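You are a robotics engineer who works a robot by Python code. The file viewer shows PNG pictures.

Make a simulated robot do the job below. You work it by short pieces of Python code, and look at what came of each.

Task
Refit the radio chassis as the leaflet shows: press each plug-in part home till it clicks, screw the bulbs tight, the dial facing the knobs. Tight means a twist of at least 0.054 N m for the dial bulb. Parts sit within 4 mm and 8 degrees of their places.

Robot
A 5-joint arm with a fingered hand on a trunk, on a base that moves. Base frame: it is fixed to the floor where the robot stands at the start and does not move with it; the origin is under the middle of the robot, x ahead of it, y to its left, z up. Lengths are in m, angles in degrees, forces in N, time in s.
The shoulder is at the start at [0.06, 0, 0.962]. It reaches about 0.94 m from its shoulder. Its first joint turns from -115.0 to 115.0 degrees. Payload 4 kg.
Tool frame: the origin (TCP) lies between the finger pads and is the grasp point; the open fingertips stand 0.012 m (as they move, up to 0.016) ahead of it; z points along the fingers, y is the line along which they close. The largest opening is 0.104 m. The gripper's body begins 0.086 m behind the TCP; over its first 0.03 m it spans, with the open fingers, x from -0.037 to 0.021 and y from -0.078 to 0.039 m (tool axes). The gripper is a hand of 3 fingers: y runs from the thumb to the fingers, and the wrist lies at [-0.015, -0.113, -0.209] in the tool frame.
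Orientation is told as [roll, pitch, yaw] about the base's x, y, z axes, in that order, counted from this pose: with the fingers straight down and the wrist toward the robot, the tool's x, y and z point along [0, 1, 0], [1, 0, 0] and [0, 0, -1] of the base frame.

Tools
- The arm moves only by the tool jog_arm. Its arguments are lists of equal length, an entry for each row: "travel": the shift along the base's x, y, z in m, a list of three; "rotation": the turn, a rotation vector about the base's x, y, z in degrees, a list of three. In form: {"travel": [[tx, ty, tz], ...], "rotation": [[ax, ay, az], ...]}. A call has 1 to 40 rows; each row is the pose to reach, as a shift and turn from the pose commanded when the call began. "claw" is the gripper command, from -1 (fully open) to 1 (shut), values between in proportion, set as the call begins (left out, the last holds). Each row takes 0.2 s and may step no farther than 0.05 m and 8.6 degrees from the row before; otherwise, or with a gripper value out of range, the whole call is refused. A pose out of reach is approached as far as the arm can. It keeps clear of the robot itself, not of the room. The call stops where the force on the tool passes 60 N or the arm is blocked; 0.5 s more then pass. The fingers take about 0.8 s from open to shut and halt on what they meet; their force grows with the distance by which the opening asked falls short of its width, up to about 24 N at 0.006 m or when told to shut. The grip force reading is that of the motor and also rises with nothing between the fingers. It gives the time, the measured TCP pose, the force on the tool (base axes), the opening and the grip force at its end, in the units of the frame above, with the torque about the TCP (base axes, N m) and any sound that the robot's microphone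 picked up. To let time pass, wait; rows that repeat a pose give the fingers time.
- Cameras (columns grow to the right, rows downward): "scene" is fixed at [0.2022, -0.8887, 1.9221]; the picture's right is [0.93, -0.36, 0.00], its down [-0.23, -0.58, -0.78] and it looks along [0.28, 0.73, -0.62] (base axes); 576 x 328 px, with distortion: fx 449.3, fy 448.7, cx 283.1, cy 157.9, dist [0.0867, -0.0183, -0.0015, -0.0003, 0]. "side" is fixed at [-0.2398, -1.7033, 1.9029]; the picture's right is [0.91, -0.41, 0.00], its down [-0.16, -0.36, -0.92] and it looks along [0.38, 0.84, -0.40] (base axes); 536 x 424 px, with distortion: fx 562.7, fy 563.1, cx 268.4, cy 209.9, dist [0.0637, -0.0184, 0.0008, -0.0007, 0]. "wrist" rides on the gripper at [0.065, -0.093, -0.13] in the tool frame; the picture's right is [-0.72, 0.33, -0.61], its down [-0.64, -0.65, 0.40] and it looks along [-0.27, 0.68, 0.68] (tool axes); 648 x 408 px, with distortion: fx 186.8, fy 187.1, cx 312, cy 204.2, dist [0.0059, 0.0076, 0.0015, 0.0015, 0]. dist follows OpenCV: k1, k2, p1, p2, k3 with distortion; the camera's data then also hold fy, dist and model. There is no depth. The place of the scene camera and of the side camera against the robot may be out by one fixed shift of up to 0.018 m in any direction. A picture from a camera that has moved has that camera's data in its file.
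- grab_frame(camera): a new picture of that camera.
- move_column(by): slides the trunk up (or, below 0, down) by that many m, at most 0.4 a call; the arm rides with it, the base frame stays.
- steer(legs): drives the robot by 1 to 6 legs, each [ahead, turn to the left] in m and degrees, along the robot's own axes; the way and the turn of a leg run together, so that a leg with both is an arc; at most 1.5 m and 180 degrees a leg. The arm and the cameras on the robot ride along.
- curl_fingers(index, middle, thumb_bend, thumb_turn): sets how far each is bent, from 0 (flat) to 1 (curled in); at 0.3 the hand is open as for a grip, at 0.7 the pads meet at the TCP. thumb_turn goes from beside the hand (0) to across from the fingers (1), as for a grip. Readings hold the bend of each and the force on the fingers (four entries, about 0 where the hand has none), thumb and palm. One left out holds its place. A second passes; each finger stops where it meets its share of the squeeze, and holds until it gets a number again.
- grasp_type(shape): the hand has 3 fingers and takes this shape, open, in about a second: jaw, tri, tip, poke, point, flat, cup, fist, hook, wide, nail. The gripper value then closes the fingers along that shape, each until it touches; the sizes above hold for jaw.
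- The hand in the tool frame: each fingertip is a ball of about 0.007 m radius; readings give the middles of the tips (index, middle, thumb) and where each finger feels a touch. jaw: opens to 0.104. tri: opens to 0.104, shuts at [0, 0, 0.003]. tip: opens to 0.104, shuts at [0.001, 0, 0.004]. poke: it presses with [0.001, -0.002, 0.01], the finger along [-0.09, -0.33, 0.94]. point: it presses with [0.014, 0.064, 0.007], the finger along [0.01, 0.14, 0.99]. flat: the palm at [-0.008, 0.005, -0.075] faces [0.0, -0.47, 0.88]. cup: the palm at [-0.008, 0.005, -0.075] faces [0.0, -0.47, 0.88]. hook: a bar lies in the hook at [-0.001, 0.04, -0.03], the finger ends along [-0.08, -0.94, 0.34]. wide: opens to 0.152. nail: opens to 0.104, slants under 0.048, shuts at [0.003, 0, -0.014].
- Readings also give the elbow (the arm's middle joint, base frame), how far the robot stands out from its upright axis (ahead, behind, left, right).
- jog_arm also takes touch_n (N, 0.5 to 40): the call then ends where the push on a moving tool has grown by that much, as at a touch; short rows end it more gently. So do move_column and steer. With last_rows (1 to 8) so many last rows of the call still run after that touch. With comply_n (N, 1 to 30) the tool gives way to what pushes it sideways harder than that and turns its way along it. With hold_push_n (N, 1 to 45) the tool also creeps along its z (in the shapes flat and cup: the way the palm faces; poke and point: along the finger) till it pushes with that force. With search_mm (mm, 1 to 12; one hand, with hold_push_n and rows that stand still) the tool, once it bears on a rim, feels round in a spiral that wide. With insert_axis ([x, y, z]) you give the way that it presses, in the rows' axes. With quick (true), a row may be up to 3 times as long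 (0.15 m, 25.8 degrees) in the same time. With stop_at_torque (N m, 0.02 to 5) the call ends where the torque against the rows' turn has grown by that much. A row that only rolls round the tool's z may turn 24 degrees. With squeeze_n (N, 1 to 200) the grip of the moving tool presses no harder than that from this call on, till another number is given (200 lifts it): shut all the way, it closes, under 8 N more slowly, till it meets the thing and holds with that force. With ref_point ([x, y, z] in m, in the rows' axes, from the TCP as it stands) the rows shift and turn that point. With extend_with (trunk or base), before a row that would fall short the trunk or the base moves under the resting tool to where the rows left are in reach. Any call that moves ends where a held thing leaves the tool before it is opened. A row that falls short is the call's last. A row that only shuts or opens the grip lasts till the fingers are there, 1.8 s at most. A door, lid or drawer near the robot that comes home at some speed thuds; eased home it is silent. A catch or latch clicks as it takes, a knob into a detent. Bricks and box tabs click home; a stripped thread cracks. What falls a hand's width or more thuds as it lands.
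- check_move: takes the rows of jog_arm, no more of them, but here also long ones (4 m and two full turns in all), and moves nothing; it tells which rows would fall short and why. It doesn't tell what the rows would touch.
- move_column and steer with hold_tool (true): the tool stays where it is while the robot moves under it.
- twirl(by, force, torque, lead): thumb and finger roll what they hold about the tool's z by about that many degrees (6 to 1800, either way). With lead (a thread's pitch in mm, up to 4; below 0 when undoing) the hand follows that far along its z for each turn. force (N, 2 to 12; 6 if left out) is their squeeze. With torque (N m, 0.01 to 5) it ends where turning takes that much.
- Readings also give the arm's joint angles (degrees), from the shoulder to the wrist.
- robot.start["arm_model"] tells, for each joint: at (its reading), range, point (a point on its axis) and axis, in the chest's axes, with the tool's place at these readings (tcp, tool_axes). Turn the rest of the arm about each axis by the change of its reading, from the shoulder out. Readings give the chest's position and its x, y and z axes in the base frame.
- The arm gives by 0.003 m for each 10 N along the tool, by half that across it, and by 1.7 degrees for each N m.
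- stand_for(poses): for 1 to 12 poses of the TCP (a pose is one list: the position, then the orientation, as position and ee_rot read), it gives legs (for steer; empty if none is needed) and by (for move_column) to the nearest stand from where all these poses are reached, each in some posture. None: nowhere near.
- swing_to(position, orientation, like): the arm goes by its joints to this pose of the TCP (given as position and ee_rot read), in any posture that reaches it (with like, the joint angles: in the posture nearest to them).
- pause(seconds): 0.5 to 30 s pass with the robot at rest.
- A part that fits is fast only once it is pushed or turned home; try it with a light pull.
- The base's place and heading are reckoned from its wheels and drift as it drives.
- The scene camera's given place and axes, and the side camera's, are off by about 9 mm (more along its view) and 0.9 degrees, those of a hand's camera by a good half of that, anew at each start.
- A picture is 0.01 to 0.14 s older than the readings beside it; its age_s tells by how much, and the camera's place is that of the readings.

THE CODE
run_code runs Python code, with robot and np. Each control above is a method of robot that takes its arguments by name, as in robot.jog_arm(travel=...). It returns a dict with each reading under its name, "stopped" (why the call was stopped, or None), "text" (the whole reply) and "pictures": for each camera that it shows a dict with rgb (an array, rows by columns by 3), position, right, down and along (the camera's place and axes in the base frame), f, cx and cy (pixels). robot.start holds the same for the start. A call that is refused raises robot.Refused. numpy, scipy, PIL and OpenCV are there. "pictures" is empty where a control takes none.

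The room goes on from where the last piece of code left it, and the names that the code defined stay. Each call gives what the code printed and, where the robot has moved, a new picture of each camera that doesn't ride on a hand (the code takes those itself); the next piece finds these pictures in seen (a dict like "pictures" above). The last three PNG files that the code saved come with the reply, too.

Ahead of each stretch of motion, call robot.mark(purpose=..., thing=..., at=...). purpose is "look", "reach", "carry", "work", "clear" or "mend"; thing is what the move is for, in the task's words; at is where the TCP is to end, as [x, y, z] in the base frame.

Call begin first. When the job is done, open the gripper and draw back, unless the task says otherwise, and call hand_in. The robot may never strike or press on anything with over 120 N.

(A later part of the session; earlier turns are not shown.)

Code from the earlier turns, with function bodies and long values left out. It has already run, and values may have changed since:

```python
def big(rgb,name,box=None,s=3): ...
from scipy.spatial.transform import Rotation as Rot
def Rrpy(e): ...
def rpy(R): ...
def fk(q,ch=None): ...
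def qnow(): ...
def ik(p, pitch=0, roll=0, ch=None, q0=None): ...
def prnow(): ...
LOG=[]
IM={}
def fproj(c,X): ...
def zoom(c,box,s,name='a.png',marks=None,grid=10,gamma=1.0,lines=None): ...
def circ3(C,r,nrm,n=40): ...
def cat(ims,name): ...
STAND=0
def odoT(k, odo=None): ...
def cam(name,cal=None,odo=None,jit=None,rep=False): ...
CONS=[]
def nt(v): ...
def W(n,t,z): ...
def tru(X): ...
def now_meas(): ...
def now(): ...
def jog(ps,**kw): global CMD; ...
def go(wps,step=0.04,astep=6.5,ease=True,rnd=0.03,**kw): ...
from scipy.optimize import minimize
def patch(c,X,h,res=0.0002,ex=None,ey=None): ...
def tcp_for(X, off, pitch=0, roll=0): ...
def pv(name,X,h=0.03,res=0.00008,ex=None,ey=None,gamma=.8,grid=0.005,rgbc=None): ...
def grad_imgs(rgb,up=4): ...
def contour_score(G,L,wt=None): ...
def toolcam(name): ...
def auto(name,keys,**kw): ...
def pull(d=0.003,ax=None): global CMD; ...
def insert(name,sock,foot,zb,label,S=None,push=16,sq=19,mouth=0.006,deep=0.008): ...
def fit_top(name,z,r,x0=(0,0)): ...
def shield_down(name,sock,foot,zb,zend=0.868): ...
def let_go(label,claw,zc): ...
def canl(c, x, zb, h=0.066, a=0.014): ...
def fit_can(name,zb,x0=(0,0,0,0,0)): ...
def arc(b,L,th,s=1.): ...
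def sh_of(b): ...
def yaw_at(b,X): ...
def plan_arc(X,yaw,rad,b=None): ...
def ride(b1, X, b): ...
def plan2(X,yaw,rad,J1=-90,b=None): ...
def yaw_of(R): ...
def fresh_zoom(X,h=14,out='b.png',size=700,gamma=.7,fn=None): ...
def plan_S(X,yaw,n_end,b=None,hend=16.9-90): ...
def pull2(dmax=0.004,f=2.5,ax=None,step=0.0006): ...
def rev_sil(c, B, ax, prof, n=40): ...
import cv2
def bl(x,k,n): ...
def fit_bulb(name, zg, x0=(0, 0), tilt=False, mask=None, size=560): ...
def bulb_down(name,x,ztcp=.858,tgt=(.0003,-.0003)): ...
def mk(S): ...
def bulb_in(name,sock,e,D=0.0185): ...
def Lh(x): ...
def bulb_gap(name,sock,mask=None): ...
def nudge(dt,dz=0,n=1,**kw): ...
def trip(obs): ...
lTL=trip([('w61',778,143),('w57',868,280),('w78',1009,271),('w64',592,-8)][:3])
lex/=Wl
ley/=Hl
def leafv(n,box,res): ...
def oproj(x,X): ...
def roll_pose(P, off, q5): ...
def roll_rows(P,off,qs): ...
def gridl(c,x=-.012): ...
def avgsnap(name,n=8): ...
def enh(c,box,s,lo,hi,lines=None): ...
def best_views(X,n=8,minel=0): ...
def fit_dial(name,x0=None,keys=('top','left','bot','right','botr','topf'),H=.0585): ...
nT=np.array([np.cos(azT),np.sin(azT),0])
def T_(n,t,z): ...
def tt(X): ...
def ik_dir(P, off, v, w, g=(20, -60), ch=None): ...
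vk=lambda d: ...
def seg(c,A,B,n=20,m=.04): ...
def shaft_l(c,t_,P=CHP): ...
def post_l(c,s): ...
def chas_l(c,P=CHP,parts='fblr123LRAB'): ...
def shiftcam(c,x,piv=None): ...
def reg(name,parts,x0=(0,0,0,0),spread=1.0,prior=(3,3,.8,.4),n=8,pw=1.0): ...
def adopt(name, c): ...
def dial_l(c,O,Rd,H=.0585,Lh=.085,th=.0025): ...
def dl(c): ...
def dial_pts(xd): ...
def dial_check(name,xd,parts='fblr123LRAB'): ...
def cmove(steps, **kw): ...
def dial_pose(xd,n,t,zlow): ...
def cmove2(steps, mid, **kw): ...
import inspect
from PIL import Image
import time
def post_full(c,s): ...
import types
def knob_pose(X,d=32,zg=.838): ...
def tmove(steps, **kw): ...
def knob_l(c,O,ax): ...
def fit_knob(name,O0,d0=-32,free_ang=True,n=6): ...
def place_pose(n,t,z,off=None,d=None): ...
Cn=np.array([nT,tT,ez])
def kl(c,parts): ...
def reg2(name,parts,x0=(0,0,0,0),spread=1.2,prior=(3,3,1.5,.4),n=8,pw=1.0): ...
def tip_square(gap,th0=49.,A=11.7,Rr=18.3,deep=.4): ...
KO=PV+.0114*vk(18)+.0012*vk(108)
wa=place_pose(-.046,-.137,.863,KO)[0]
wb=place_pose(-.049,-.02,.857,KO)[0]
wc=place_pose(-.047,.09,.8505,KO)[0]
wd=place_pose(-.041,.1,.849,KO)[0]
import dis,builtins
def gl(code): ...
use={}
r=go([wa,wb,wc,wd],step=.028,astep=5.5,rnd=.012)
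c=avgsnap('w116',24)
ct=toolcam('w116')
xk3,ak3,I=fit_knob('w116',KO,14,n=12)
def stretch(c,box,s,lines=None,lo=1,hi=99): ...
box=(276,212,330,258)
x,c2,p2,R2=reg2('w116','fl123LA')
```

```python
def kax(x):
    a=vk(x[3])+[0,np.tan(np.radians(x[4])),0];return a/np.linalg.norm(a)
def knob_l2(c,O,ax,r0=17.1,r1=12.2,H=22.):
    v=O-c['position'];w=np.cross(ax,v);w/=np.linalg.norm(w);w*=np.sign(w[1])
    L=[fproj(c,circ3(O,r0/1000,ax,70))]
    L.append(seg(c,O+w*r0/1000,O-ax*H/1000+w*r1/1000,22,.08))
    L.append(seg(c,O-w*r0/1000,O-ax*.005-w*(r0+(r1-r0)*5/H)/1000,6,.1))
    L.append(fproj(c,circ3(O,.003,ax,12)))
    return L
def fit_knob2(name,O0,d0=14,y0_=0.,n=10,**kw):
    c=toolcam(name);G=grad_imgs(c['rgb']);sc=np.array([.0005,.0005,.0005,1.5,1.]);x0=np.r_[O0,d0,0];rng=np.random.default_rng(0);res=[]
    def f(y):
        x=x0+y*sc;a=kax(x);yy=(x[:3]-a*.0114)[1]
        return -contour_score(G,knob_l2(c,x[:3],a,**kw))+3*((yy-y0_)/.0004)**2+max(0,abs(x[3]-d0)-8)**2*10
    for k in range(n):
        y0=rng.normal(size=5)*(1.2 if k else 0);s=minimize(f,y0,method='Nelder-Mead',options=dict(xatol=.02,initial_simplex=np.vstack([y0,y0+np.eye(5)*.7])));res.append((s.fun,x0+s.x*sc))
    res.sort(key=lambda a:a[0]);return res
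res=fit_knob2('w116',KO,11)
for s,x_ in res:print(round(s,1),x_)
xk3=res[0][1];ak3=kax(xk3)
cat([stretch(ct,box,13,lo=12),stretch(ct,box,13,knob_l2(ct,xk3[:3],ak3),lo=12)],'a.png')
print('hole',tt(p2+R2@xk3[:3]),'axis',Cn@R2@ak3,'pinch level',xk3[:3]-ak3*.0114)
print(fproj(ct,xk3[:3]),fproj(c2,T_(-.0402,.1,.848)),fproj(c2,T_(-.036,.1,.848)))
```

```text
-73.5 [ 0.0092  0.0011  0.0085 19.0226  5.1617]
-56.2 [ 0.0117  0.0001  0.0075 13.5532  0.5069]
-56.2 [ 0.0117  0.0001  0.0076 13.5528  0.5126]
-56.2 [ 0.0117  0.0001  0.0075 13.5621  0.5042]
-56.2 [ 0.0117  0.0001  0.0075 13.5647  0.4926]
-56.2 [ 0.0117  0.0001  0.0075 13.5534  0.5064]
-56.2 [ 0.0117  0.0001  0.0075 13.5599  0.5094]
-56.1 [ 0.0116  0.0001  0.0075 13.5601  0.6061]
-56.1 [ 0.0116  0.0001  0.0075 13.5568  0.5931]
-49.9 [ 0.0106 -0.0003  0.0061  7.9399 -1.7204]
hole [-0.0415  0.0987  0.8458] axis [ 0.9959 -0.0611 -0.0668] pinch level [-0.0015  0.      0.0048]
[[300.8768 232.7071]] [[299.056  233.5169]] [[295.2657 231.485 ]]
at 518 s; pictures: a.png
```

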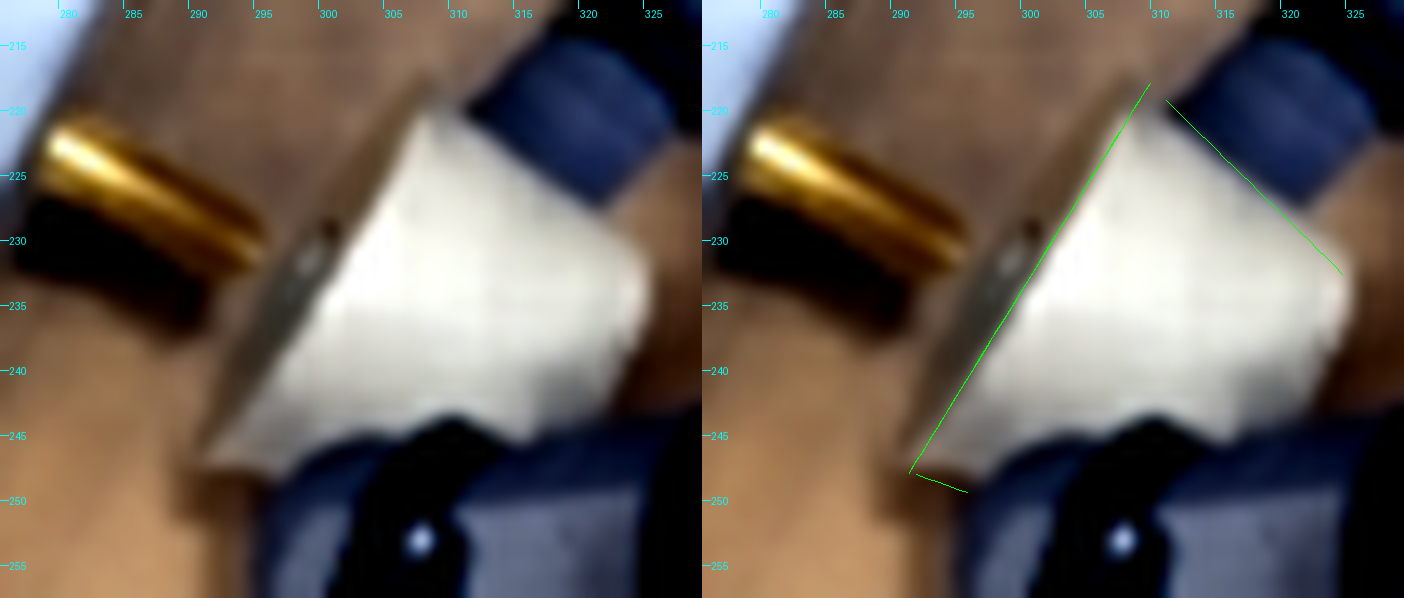

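```python
xk3=res[1][1];ak3=kax(xk3)
Ls=[seg(c2,T_(-.02,.1,.848),T_(-.06,.1,.848),5,0)]
cat([stretch(ct,box,13,Ls,lo=12),stretch(ct,box,13,knob_l2(ct,xk3[:3],ak3),lo=12)],'a.png')
print('hole',tt(p2+R2@xk3[:3]),'axis',Cn@R2@ak3,'pinch level',xk3[:3]-ak3*.0114)
print(fproj(ct,xk3[:3]),fproj(c2,T_(-.0402,.1,.848)),fproj(c2,T_(-.036,.1,.848)),'cam',tt(c2['position']))
for pn in('w113','w114'):
    x_,c_,p_,R_=reg2(pn,'fr23RB');print(pn,x_)
```

```text
hole [-0.0395  0.0983  0.8477] axis [ 0.9965 -0.0596  0.0583] pinch level [0.0006 0.     0.0049]
[[299.2365 231.6054]] [[299.056  233.5169]] [[295.2657 231.485 ]] cam [-0.0301  0.0798  1.0318]
w113 [ 0.5011  0.2435 -1.4437 -0.071 ]
w114 [-1.5228  0.1444 -0.0327 -0.3648]
at 518 s; pictures: a.png
```

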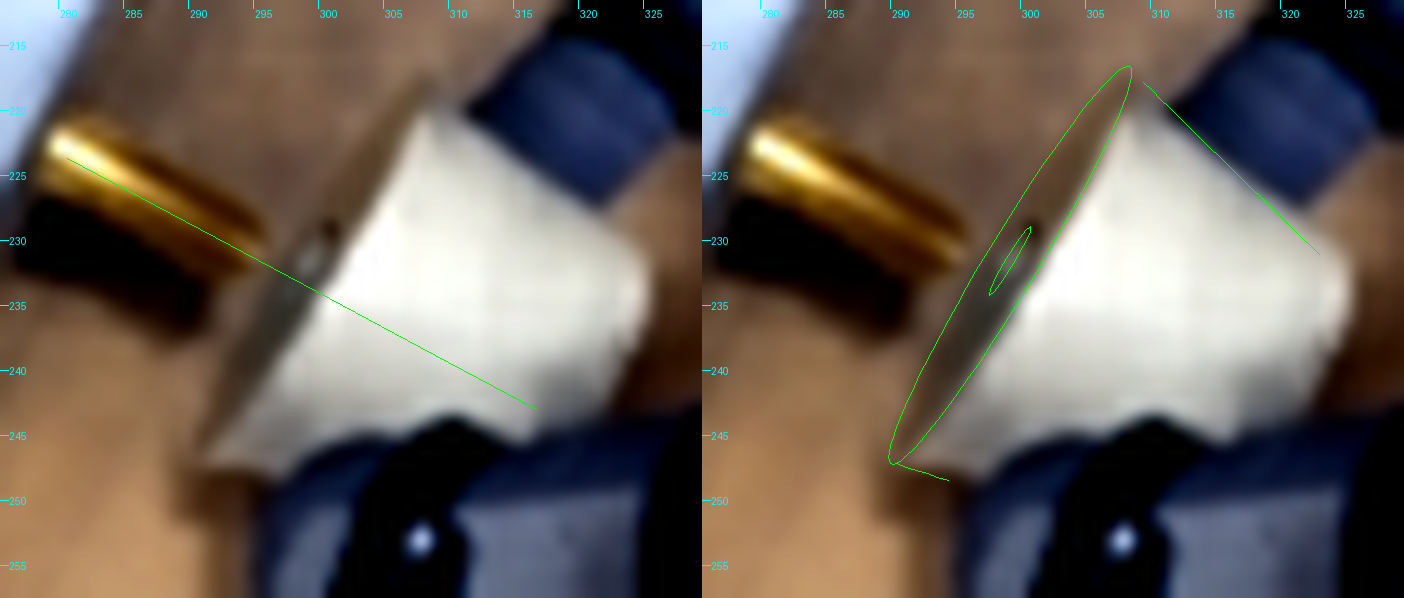

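```python
def kmove(O,ax,p2,R2,target,n=3,square=True,**kw):
    # move so that the tool point O (seen at p2+R2@O) goes to target (n,t,z), axis ax along n
    p,R=now();Q,_=odoT(STAND);a,b=prnow();pm,Rm=now_meas()
    d=Q.T@Cn.T@(np.array(target)-tt(p2+R2@O));Ra=fk(ik(p,a,b)[0])[1];P=p+Ra@O+d
    cur=Q.T@(R2@ax);dR=Rot.align_vectors([Q.T@nT],[cur])[0].as_matrix() if square else np.eye(3)
    x,Rn,q,e=ik_dir(P,O,ax,dR@Ra@ax,(a,b));ps=[]
    for s in np.linspace(0,1,n+1)[1:]:
        aa,bb=a+(x[3]-a)*s,b+(x[4]-b)*s;pp=tcp_for(tru(P-d*(1-s)),O,aa,bb);ps.append((pp,fk(ik(pp,aa,bb)[0])[1]@Ra.T@R))
    return jog(ps,**kw)
KO=xk3[:3]+[0,-.0002,.0002];KA=ak3.copy();print(tt(p2+R2@KO))
def kcheck(name,parts,tsh,box=(276,212,330,258)):
    time.sleep(.4);avgsnap(name,16);x,c2,p2,R2=reg2(name,parts,n=5);ct=toolcam(name)
    print('reg',x,'hole',np.round((tt(p2+R2@KO)-[0,tsh,.848])*1000,2),'axis',Cn@R2@KA)
    Ls=[seg(c2,T_(-.02,tsh,.848),T_(-.06,tsh,.848),5,0)]
    cat([stretch(ct,box,13,None,lo=12),stretch(ct,box,13,Ls+knob_l2(ct,KO,KA)[:1]+knob_l2(ct,KO,KA)[3:],lo=12)],'a.png');return c2,p2,R2
r=kmove(KO,KA,p2,R2,(-.0385,.1,.848),n=3)
c2,p2,R2=kcheck('w117','fl123LA',.1)
```

```text
[-0.0394  0.0986  0.8477]
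t 519.3 p [0.4484, 0.5058, 0.852] e [14.1, 38.7, -65.9] F [0.6, 0.0, 0.1] T [0.01, 0.02, 0.03] w 0.0233 g 5.3 ff [4.2, 0.0, 0.0, 0.0, 4.3, 0.0] stop None ['touch: [[0.0008, 0.014, 0.0049], -, [0.0018, -0.0128, 0.0035]]', "joints allow a turn about the tool's z of: [0.0, -30.0]"]
reg [-1.0144 -0.7424  0.5412 -0.043 ] hole [-39.14   1.41   1.14] axis [ 1.     -0.0002  0.003 ]
at 519 s; pictures: scene, side, a.png
```

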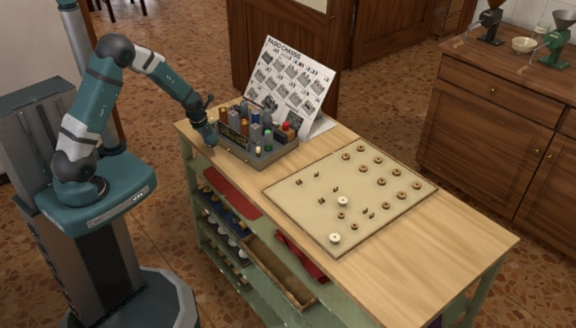

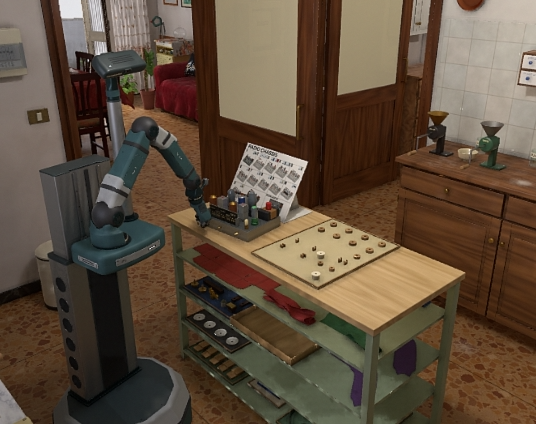

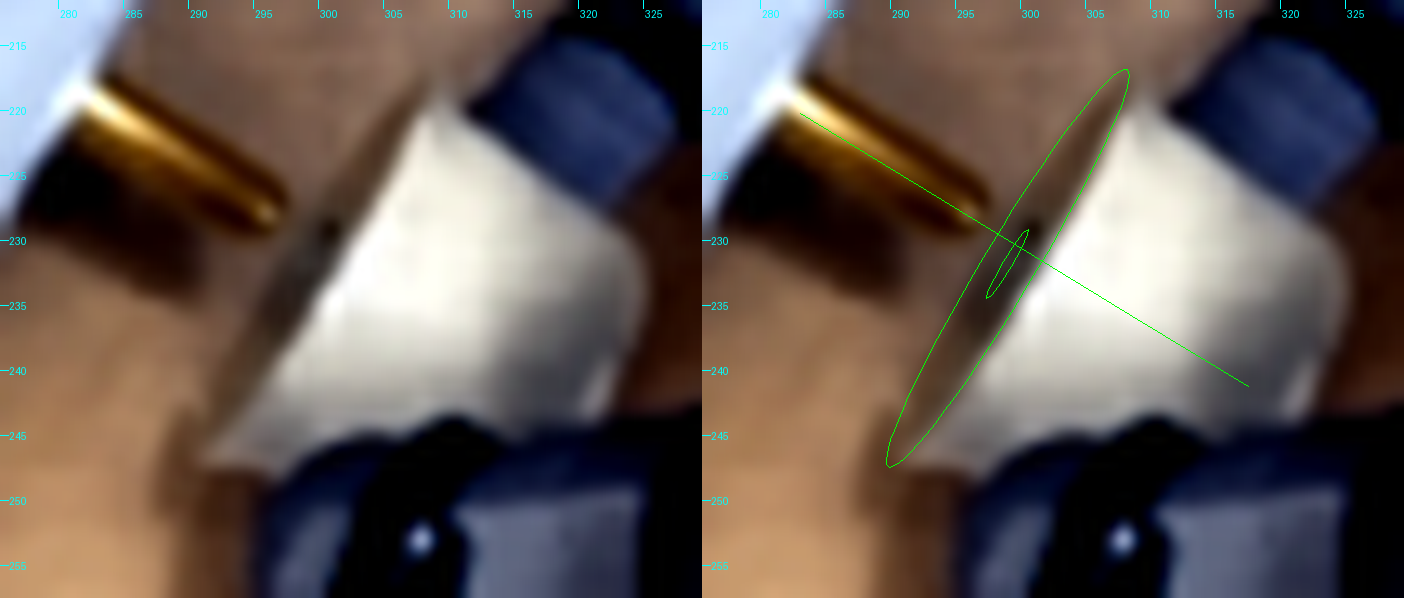

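```python
r=kmove(KO,KA,p2,R2,(-.0375,.1,.848),n=2,square=False)
c2,p2,R2=kcheck('w118','fl123LA',.1)
```

```text
t 520.0 p [0.4506, 0.5059, 0.8509] e [14.1, 38.7, -65.9] F [-0.2, 0.2, -0.5] T [-0.01, -0.01, 0.03] w 0.0233 g 4.8 ff [4.3, 0.0, 0.1, 0.0, 4.2, 0.1] stop None ['touch: [[0.0012, 0.0144, 0.0038], -, [0.0017, -0.0129, 0.0047]]', "joints allow a turn about the tool's z of: [0.0, -30.0]"]
reg [-0.2005  0.1752 -0.8714 -0.0561] hole [-37.65   0.04  -0.08] axis [1.     0.0017 0.0012]
at 520 s; pictures: scene, side, a.png
```

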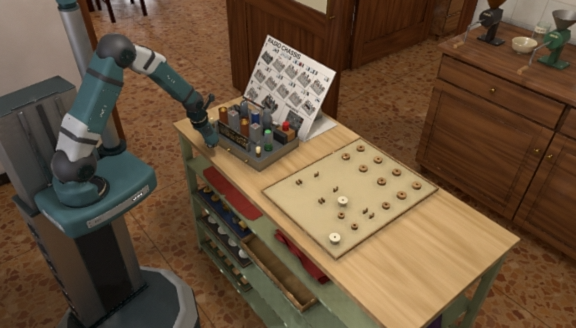

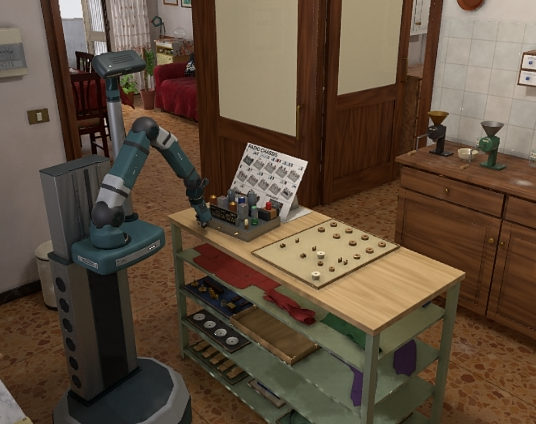

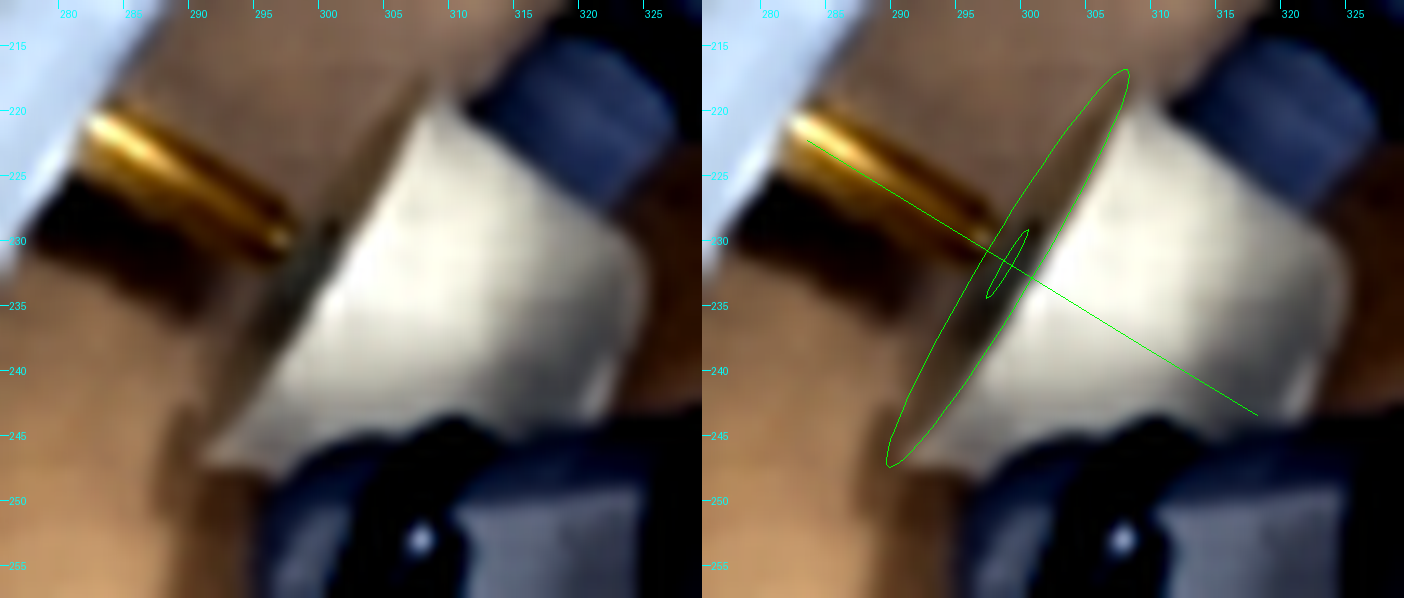

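```python
p,R=now();Q,_=odoT(STAND)
robot.mark(purpose='work',thing='knob',at=(p+Q.T@nT*.017).tolist())
r=cmove([(k,0,0) for k in(1,2,3,4,5.5,7,9)],touch_n=2.5)
print('F',Cn@Q@r['force'])
c2,p2,R2=kcheck('w119','fl123LA',.1)
```

```text
t 521.7 p [0.4581, 0.51, 0.8509] e [14.2, 38.6, -66.0] F [0.5, -0.3, -0.1] T [0.0, 0.01, 0.01] w 0.0233 g 5.1 ff [4.4, 0.1, 0.0, 0.0, 4.5, 0.0] stop None ['touch: [[0.0008, 0.0146, 0.0042], -, [0.0004, -0.0125, 0.0023]]', "joints allow a turn about the tool's z of: [0.0, -30.0]"]
F [ 0.3408 -0.4731 -0.1   ]
reg [ 0.5284 -2.573   0.112   0.0099] hole [-28.99  -0.73  -1.07] axis [1.     0.0022 0.0024]
at 522 s; pictures: scene, side, a.png
```

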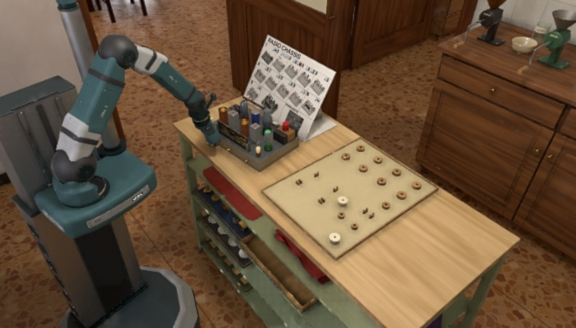

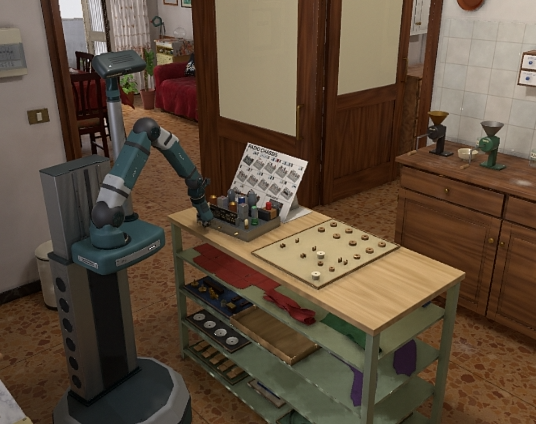

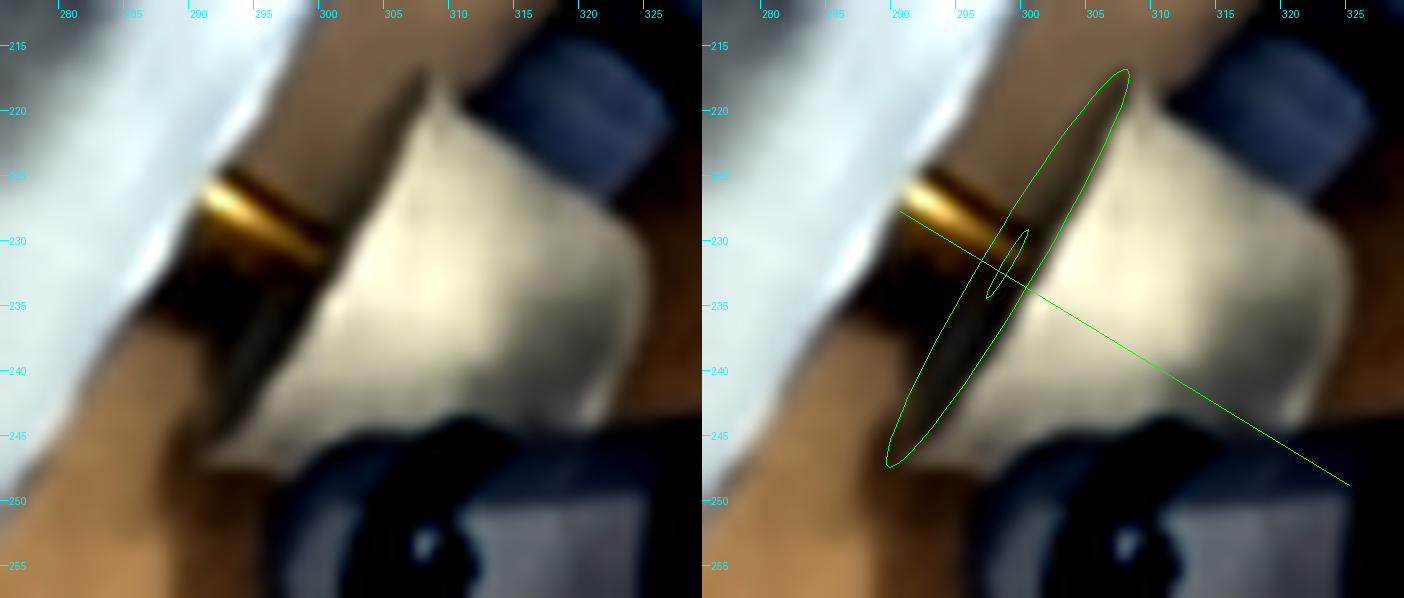

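```python
r=cmove([(k,.3,.5) for k in(1,3,5,7,8.5,10,11,12)],touch_n=4,squeeze_n=18)
print('F',Cn@Q@r['force'],r['fingertips'])
c2,p2,R2=kcheck('w120','fl123LA',.1)
```

```text
t 523.6 p [0.4677, 0.5142, 0.8525] e [13.9, 38.7, -66.1] F [-3.1, -0.3, -0.8] T [-0.03, 0.0, -0.02] w 0.0214 g 18.0 ff [17.2, 0.0, 0.1, 0.0, 16.5, 0.1] stop None ['touch: [[0.0003, 0.0149, 0.0047], -, [-0.0009, -0.0127, 0.0032]]', "joints allow a turn about the tool's z of: [0.0, -30.0]"]
F [-2.9663  0.9491 -0.8   ] [[-0.0002, 0.0177, 0.0039], [-0.0079, -0.0024, -0.0581], [-0.0011, -0.0172, 0.0026]]
reg [-0.985   0.068   0.9993  0.0282] hole [-18.58   0.96   1.46] axis [1.     0.0017 0.0001]
at 524 s; pictures: scene, side, a.png
```

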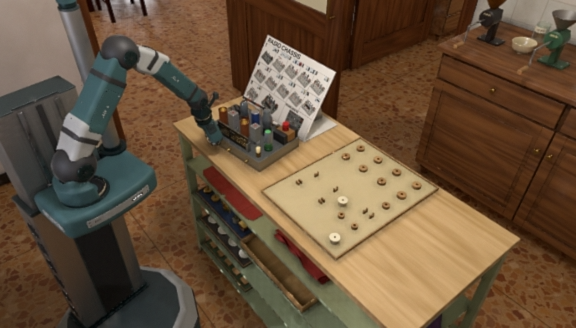

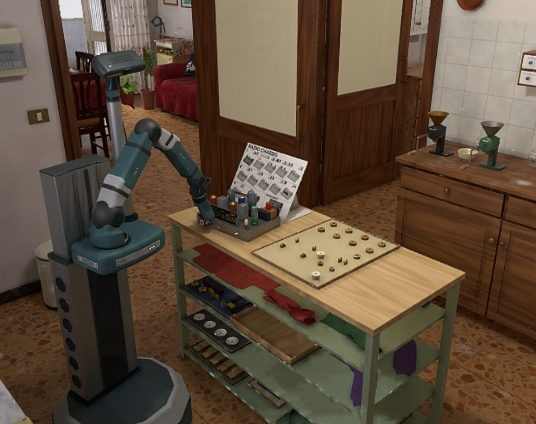

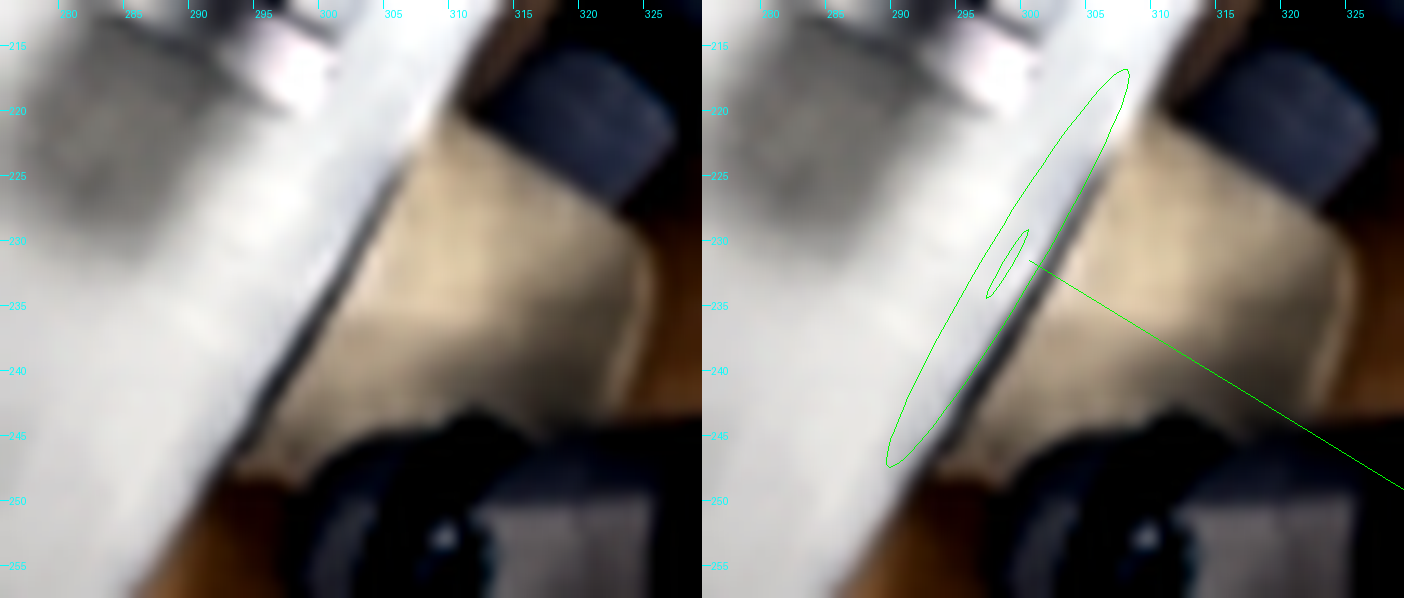

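```python
pm=now_meas()[0]
r=cmove([(k,0,0) for k in(1.5,3,4.5,6,7,8,9)],touch_n=14)
print('F',Cn@Q@r['force'],r['fingertips'],Cn@Q@(now_meas()[0]-pm))
c2,p2,R2=kcheck('w121','fl123LA',.1)
```

```text
t 525.3 p [0.4719, 0.5168, 0.8516] e [13.6, 38.6, -66.0] F [-11.7, -2.9, 2.3] T [-0.01, 0.08, 0.02] w 0.0201 g 18.2 ff [15.6, 0.1, 0.0, 0.0, 18.3, 0.0] stop None ['touch: [[0.0001, 0.0134, 0.0036], -, [-0.0022, -0.0143, 0.0026]]', "joints allow a turn about the tool's z of: [0.0, -30.0]"]
F [-11.8939   1.9583   2.3   ] [[-0.0002, 0.0177, 0.0039], [-0.0079, -0.0018, -0.0594], [-0.0021, -0.0179, 0.0032]] [ 0.0049  0.0007 -0.0009]
reg [-3.8586 -2.1259  0.5989  0.3094] hole [-17.08   0.27   0.79] axis [ 0.9999  0.0089 -0.0048]
at 525 s; pictures: scene, side, a.png
```

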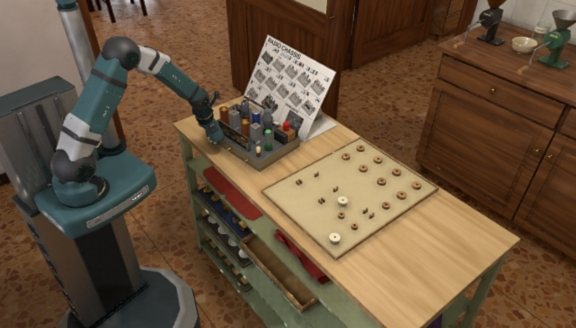

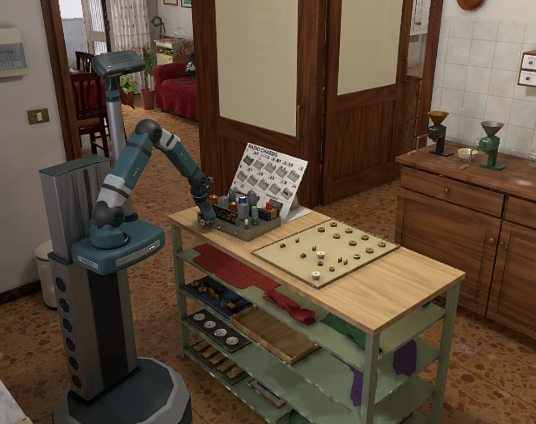

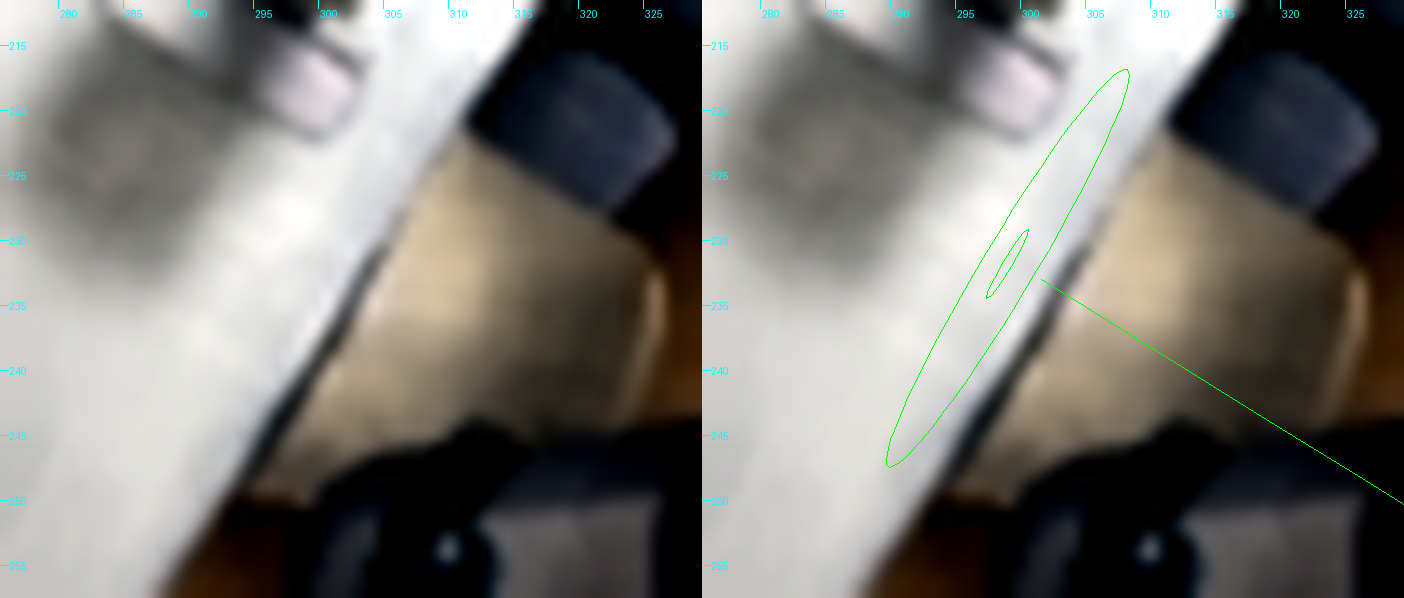

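```python
from scipy.signal import fftconvolve
def planeshift(na,nb,X,h=.02,res=.0003):
    A=patch(cam(na),X,h,res)[0].astype(np.float32).mean(2);B_,ex,ey=patch(cam(nb),X,h,res);B_=B_.astype(np.float32).mean(2)
    m=int(.007/res);T=A[m:-m,m:-m];cc_=cv2.matchTemplate(B_,T,cv2.TM_CCOEFF_NORMED);j,i=np.unravel_index(cc_.argmax(),cc_.shape)
    return Cn@(ex*(i-m)+ey*(j-m))*res*1000,cc_.max()
for nm,X in(('chassis corner',T_(-.018,.158,.87)),('bulb',T_(.005,.132,.89)),('shaft2',T_(-.03,0,.848)),('bench edge',W(.5385,nt(T_(0,.2,0))[1],.823) if True else 0),('bench grain',T_(-.03,.22,.823))):
    print(nm,planeshift('w120','w121',np.array(X)),planeshift('w118','w121',np.array(X)))
cat([Image.fromarray(IM[n]['rgb']) for n in('w120','w121')],'a.png')
print([ (l['time_s'],l['chest position'],l['robot x, y, heading']) for l in LOG[-4:]])
```

```text
chassis corner (array([ 4.4161, -0.9157,  0.    ]), np.float32(0.9767365)) (array([ 5.8861, -7.7829,  0.    ]), np.float32(0.6908493))
bulb (array([4.6222, 0.5701, 0.    ]), np.float32(0.95318806)) (array([4.0606, 3.071 , 0.    ]), np.float32(0.662582))
shaft2 (array([3.9867, 0.3554, 0.    ]), np.float32(0.8363698)) (array([2.8805, 1.1147, 0.    ]), np.float32(0.4426986))
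bench edge (array([-0.2559,  0.3384,  0.    ]), np.float32(0.9905653)) (array([ 0.9  , -2.245,  0.   ]), np.float32(0.98752797))
bench grain (array([-0.6768, -0.5118,  0.    ]), np.float32(0.9839663)) (array([ 0.5943, -0.0825,  0.    ]), np.float32(0.9766594))
[(520.0, [-0.012, 0.2911, 1.0815], [-0.0127, 0.2898, -63.4]), (521.7, [-0.012, 0.2911, 1.0815], [-0.0127, 0.2898, -63.4]), (523.6, [-0.0122, 0.291, 1.0814], [-0.0127, 0.2898, -63.4]), (525.3, [-0.0127, 0.2914, 1.081], [-0.0127, 0.2898, -63.4])]
at 525 s; pictures: a.png
```

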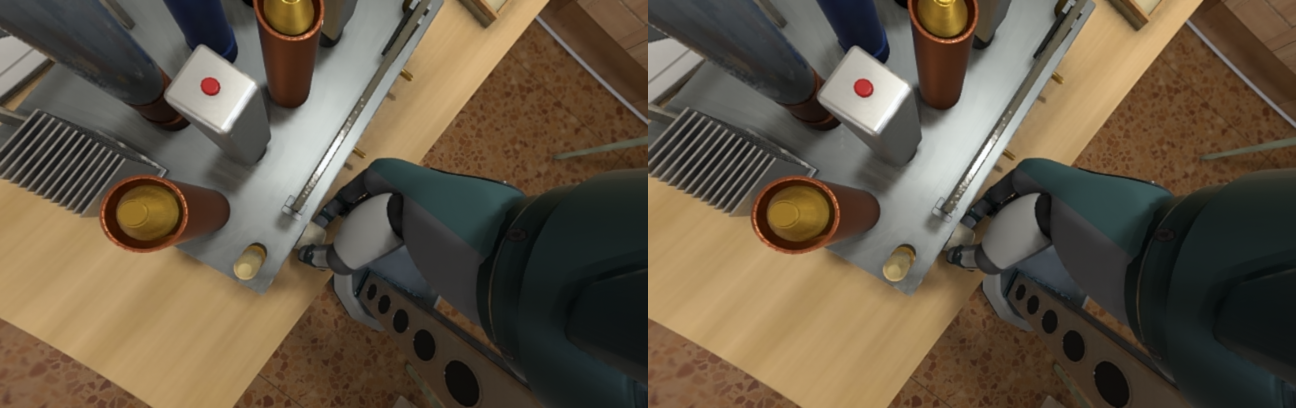

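```python
for i,l in enumerate(LOG):
    t=l.get('text','')
    s=[x for x in t.split('\n') if any(w in x for w in('sound','snap','click','pop','thud'))]
    if s:
        print('---',s[:2])
        for m in LOG[max(0,i-2):i+2]: print('   ',m['time_s'],m['position'],m['force'],m.get('mean force'),m['grip_force'],str(m['stopped'])[:30])
```

```text
--- ['heard: snap']
    40.4 [0.7261, 0.4727, 0.8913] [-0.2, 1.3, 0.9] None 0.1 None
    41.4 [0.7257, 0.473, 0.8918] [-1.0, 0.8, 0.1] [-0.98, 0.26, 0.63] 2.9 None
    42.7 [0.724, 0.4753, 0.8908] [1.8, -2.3, 1.7] None 2.9 None
    43.6 [0.723, 0.4762, 0.8938] [0.3, 0.0, -1.1] [0.97, -0.73, -1.54] 3.1 None
--- ['heard: snap']
    57.9 [0.6836, 0.4961, 0.9741] [0.0, 0.1, -0.2] None 5.0 None
    59.8 [0.6769, 0.5942, 0.9389] [0.3, -0.2, 0.3] None 4.9 None
    61.6 [0.6774, 0.592, 0.9277] [-1.6, -1.9, 1.8] None 5.2 stopped in row 6: the force on
    62.4 [0.6764, 0.5921, 0.9294] [-1.6, 0.5, -3.9] [-1.18, -0.77, -4.57] 5.1 None
--- ['heard: snap']
    81.6 [1.0464, 0.0957, 0.9167] [0.0, 0.0, -1.5] None 12.0 None
    85.9 [0.6413, 0.5064, 0.9536] [0.0, -0.1, -0.9] None 12.3 None
    88.5 [0.6437, 0.5015, 0.9279] [-1.5, 3.3, 1.1] None 12.0 stopped in row 9: the force on
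    89.3 [0.6438, 0.5013, 0.9282] [-1.5, 4.5, -2.4] [-2.11, 3.96, -2.71] 11.5 None
--- ['heard: snap']
    104.8 [0.7288, 0.3943, 0.9417] [-0.1, -1.3, 0.0] None 9.9 stopped in row 9: the force on
    105.9 [0.7292, 0.3942, 0.9396] [-2.7, 0.0, 10.6] None 14.9 None
    108.7 [0.7284, 0.3952, 0.9344] [-0.4, -1.7, 2.2] [-0.22, -0.33, 7.58] 20.0 stopped in row 3: it sank and 
    109.6 [0.7283, 0.3951, 0.9347] [0.0, -1.2, -1.9] [-0.24, -0.86, -1.39] 20.4 None
--- ['heard: snap']
    122.7 [0.6146, 0.5594, 0.966] [0.2, -1.2, 0.3] None 12.1 None
    125.0 [0.6179, 0.5577, 0.9475] [-1.0, -0.1, 1.4] None 12.2 stopped in row 9: the force on
    136.3 [0.6171, 0.5582, 0.9437] [0.3, -1.2, 1.4] [-0.03, -0.06, 5.83] 17.6 stopped in row 3: it sank and 
    137.3 [0.6174, 0.558, 0.9441] [0.1, -0.8, -3.5] [0.51, -0.82, -3.17] 18.0 None
--- ['heard: snap']
    150.3 [0.6689, 0.446, 0.9728] [-0.2, 0.5, -0.3] None 11.9 None
    151.7 [0.6697, 0.4429, 0.9583] [0.2, 0.8, 3.3] None 12.5 None
    153.2 [0.6703, 0.4437, 0.9517] [-1.3, 1.1, 13.9] None 17.1 None
    154.2 [0.6689, 0.4426, 0.9539] [0.4, 1.1, -4.9] [-0.04, 1.89, -4.74] 17.0 None
--- ['heard: snap']
    167.3 [0.5341, 0.5801, 0.9517] [0.6, -0.1, 0.0] None 11.6 None
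    168.6 [0.5338, 0.5798, 0.9359] [-0.8, 0.3, 2.9] None 11.9 None
    169.9 [0.5349, 0.5795, 0.9279] [1.0, -2.4, 15.3] None 19.0 None
    170.8 [0.5336, 0.5799, 0.9287] [3.1, 0.8, -0.3] [1.9, 0.7, -0.54] 19.3 None
--- ['heard: snap']
    186.4 [0.5819, 0.4666, 0.95] [-0.1, -0.1, -0.3] None 11.3 None
    187.8 [0.5839, 0.4667, 0.9368] [-0.1, -1.2, 2.4] None 12.5 None
    189.2 [0.5844, 0.4673, 0.9269] [-0.6, -1.4, 10.8] None 19.0 None
    190.0 [0.5845, 0.4658, 0.9283] [0.4, 0.1, -2.7] [0.6, 0.53, -2.85] 18.9 None
--- ['heard: snap']
    253.3 [0.5618, 0.5171, 0.9495] [1.0, 0.3, 2.9] None 10.1 stopped in row 5: the force on
    254.9 [0.5646, 0.5171, 0.9429] [-0.8, 0.6, 0.0] None 9.8 None
    256.2 [0.5646, 0.5171, 0.9373] [-2.9, -2.2, 15.3] None 19.1 None
    257.1 [0.5631, 0.5169, 0.9391] [2.9, -0.9, -2.5] [2.46, -2.12, -1.89] 19.1 None
--- ['heard: snap']
    274.5 [0.611, 0.4035, 0.9578] [-0.5, 0.8, -0.9] None 10.3 None
    275.9 [0.6144, 0.4042, 0.946] [0.4, -0.1, 0.5] None 9.7 None
    277.2 [0.6138, 0.4041, 0.9378] [2.3, -0.2, 12.1] None 18.8 None
    278.2 [0.6131, 0.4038, 0.9422] [0.3, -0.8, -0.1] [0.61, -0.41, -1.33] 19.1 None
--- ['heard: pop']
    275.9 [0.6144, 0.4042, 0.946] [0.4, -0.1, 0.5] None 9.7 None
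    277.2 [0.6138, 0.4041, 0.9378] [2.3, -0.2, 12.1] None 18.8 None
    278.2 [0.6131, 0.4038, 0.9422] [0.3, -0.8, -0.1] [0.61, -0.41, -1.33] 19.1 None
    279.3 [0.6129, 0.4038, 0.9426] [0.2, 0.0, -0.7] [0.01, -0.14, -0.28] 0.1 None
--- ['heard: snap']
    280.2 [0.6135, 0.4033, 0.9412] [-0.5, -0.2, 0.7] None 12.0 None
    280.9 [0.6129, 0.4021, 0.9478] [0.2, 0.1, -0.4] None 18.6 None
    283.1 [0.6139, 0.4044, 0.9385] [-0.4, 0.2, 3.2] None 18.8 stopped in row 7: the force on
    283.9 [0.6136, 0.4041, 0.9387] [2.2, 1.8, 0.6] [2.39, 0.77, 0.67] 19.2 None
--- ['heard: snap']
    304.5 [0.638, 0.3521, 0.9568] [-0.5, -0.5, -0.3] None 10.9 None
    305.8 [0.6368, 0.3521, 0.943] [-0.5, -0.3, 1.6] None 11.2 None
    307.1 [0.6379, 0.3514, 0.9341] [0.7, -0.8, 11.2] None 19.5 None
    308.1 [0.637, 0.3509, 0.9365] [1.1, -1.0, -2.6] [1.81, -0.78, -1.08] 19.2 None
at 525 s; pictures: none, as the robot has not moved
```

```python
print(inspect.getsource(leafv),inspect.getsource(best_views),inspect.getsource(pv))
c=IM['w105']
Image.fromarray(c['rgb']).resize((1296,816),Image.LANCZOS).save('a.png')
```

```text
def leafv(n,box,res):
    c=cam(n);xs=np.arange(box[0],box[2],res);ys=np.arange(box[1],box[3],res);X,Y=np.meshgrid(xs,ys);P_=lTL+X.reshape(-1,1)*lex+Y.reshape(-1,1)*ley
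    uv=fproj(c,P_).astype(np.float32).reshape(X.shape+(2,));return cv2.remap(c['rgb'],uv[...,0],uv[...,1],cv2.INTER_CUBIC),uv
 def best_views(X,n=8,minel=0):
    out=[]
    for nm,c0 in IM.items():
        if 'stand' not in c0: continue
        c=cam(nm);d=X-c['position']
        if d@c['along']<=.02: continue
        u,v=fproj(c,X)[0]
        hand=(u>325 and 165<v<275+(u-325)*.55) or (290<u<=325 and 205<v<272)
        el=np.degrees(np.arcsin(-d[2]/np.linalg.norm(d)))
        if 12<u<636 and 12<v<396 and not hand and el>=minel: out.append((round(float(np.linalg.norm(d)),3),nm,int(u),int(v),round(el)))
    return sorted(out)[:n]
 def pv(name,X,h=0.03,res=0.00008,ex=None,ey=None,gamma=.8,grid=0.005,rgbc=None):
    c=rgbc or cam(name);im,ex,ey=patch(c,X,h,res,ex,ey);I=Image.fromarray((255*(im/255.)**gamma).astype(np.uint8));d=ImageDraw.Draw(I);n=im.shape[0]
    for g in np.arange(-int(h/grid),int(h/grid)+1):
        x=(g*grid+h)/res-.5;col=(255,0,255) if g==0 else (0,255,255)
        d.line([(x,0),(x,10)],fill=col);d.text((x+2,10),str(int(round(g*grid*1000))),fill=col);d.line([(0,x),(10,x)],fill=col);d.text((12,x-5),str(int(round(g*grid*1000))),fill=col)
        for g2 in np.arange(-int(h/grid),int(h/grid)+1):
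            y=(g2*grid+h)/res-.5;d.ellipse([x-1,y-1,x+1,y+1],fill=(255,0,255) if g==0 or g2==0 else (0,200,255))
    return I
at 525 s; pictures: a.png
```

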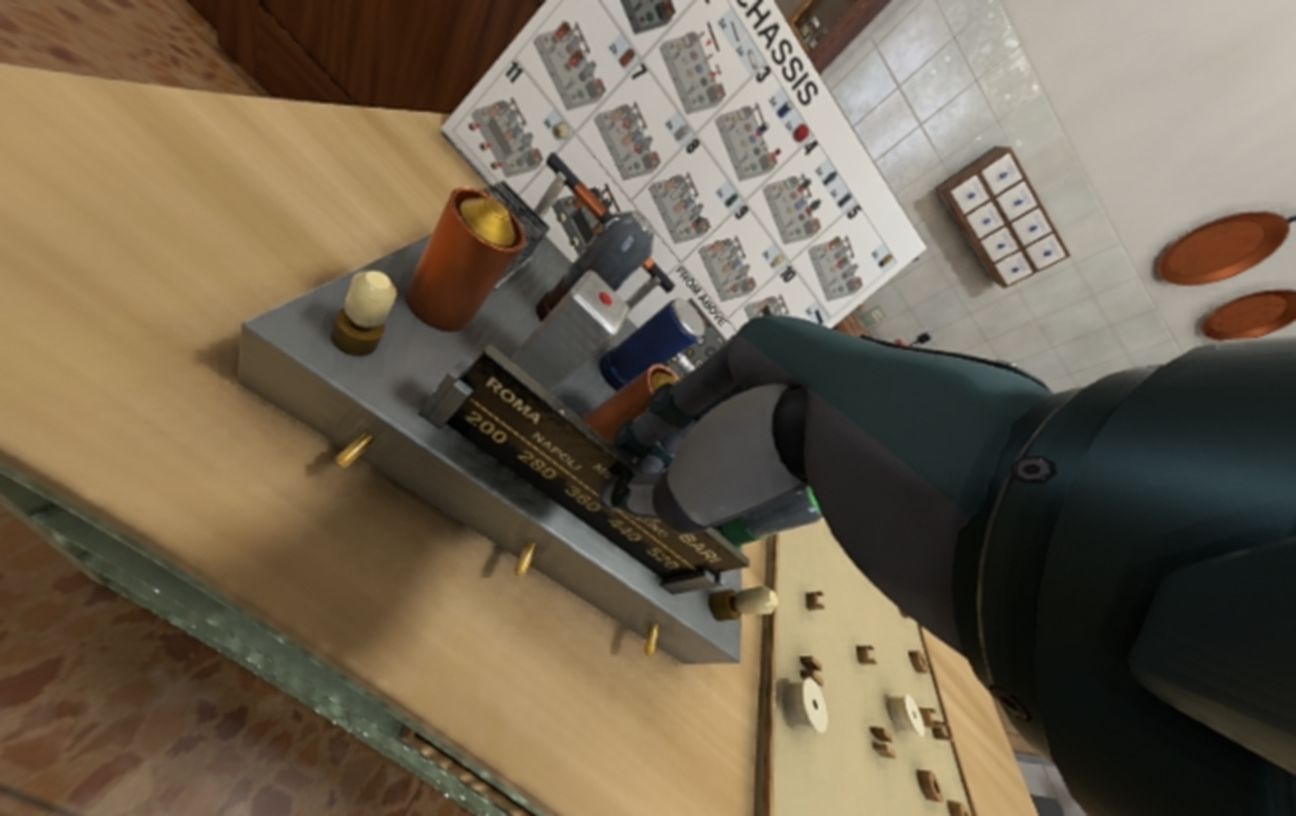

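```python
print(lTL,lex,ley)
im,_=leafv('w105',(-.02,-.02,.46,.34),.0004);Image.fromarray(im).save('a.png')
for nm,(a,b) in(('s11',(.05,.26)),('done',(.2,.26)),('above',(.33,.26))):
    print(nm,best_views(lTL+lex*a+ley*b,10,-90))
```

```text
[0.8163 0.8496 1.0853] [ 0.2964 -0.9551 -0.0033] [-0.4895 -0.149  -0.8592]
s11 [(0.299, 'w31', 244, 138, 43), (0.305, 'w30', 242, 144, 44), (0.318, 'w18', 164, 26, 29), (0.318, 'w19', 161, 23, 29), (0.32, 'w15', 161, 22, 29), (0.321, 'w16', 162, 26, 30), (0.321, 'w17', 162, 26, 30), (0.326, 'w22', 157, 28, 30), (0.327, 'w14', 162, 36, 31), (0.327, 'w21', 153, 24, 30)]
done [(0.248, 'w19', 265, 136, 39), (0.25, 'w15', 264, 134, 39), (0.25, 'w18', 266, 137, 39), (0.252, 'w16', 264, 137, 39), (0.252, 'w17', 264, 137, 39), (0.255, 'w21', 256, 136, 40), (0.256, 'w22', 259, 137, 40), (0.257, 'w23', 259, 138, 40), (0.259, 'w14', 260, 142, 41), (0.266, 'w13', 256, 146, 43)]
above [(0.304, 'w43', 293, 185, 43), (0.306, 'w41', 292, 186, 44), (0.306, 'w42', 292, 187, 44), (0.319, 'w40', 287, 191, 47), (0.322, 'w12', 261, 183, 50), (0.364, 'w25', 177, 109, 43), (0.365, 'w46', 370, 300, 36), (0.377, 'w72', 319, 168, 35), (0.381, 'w45', 362, 302, 39), (0.389, 'w71', 315, 173, 37)]
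at 525 s; pictures: a.png
```

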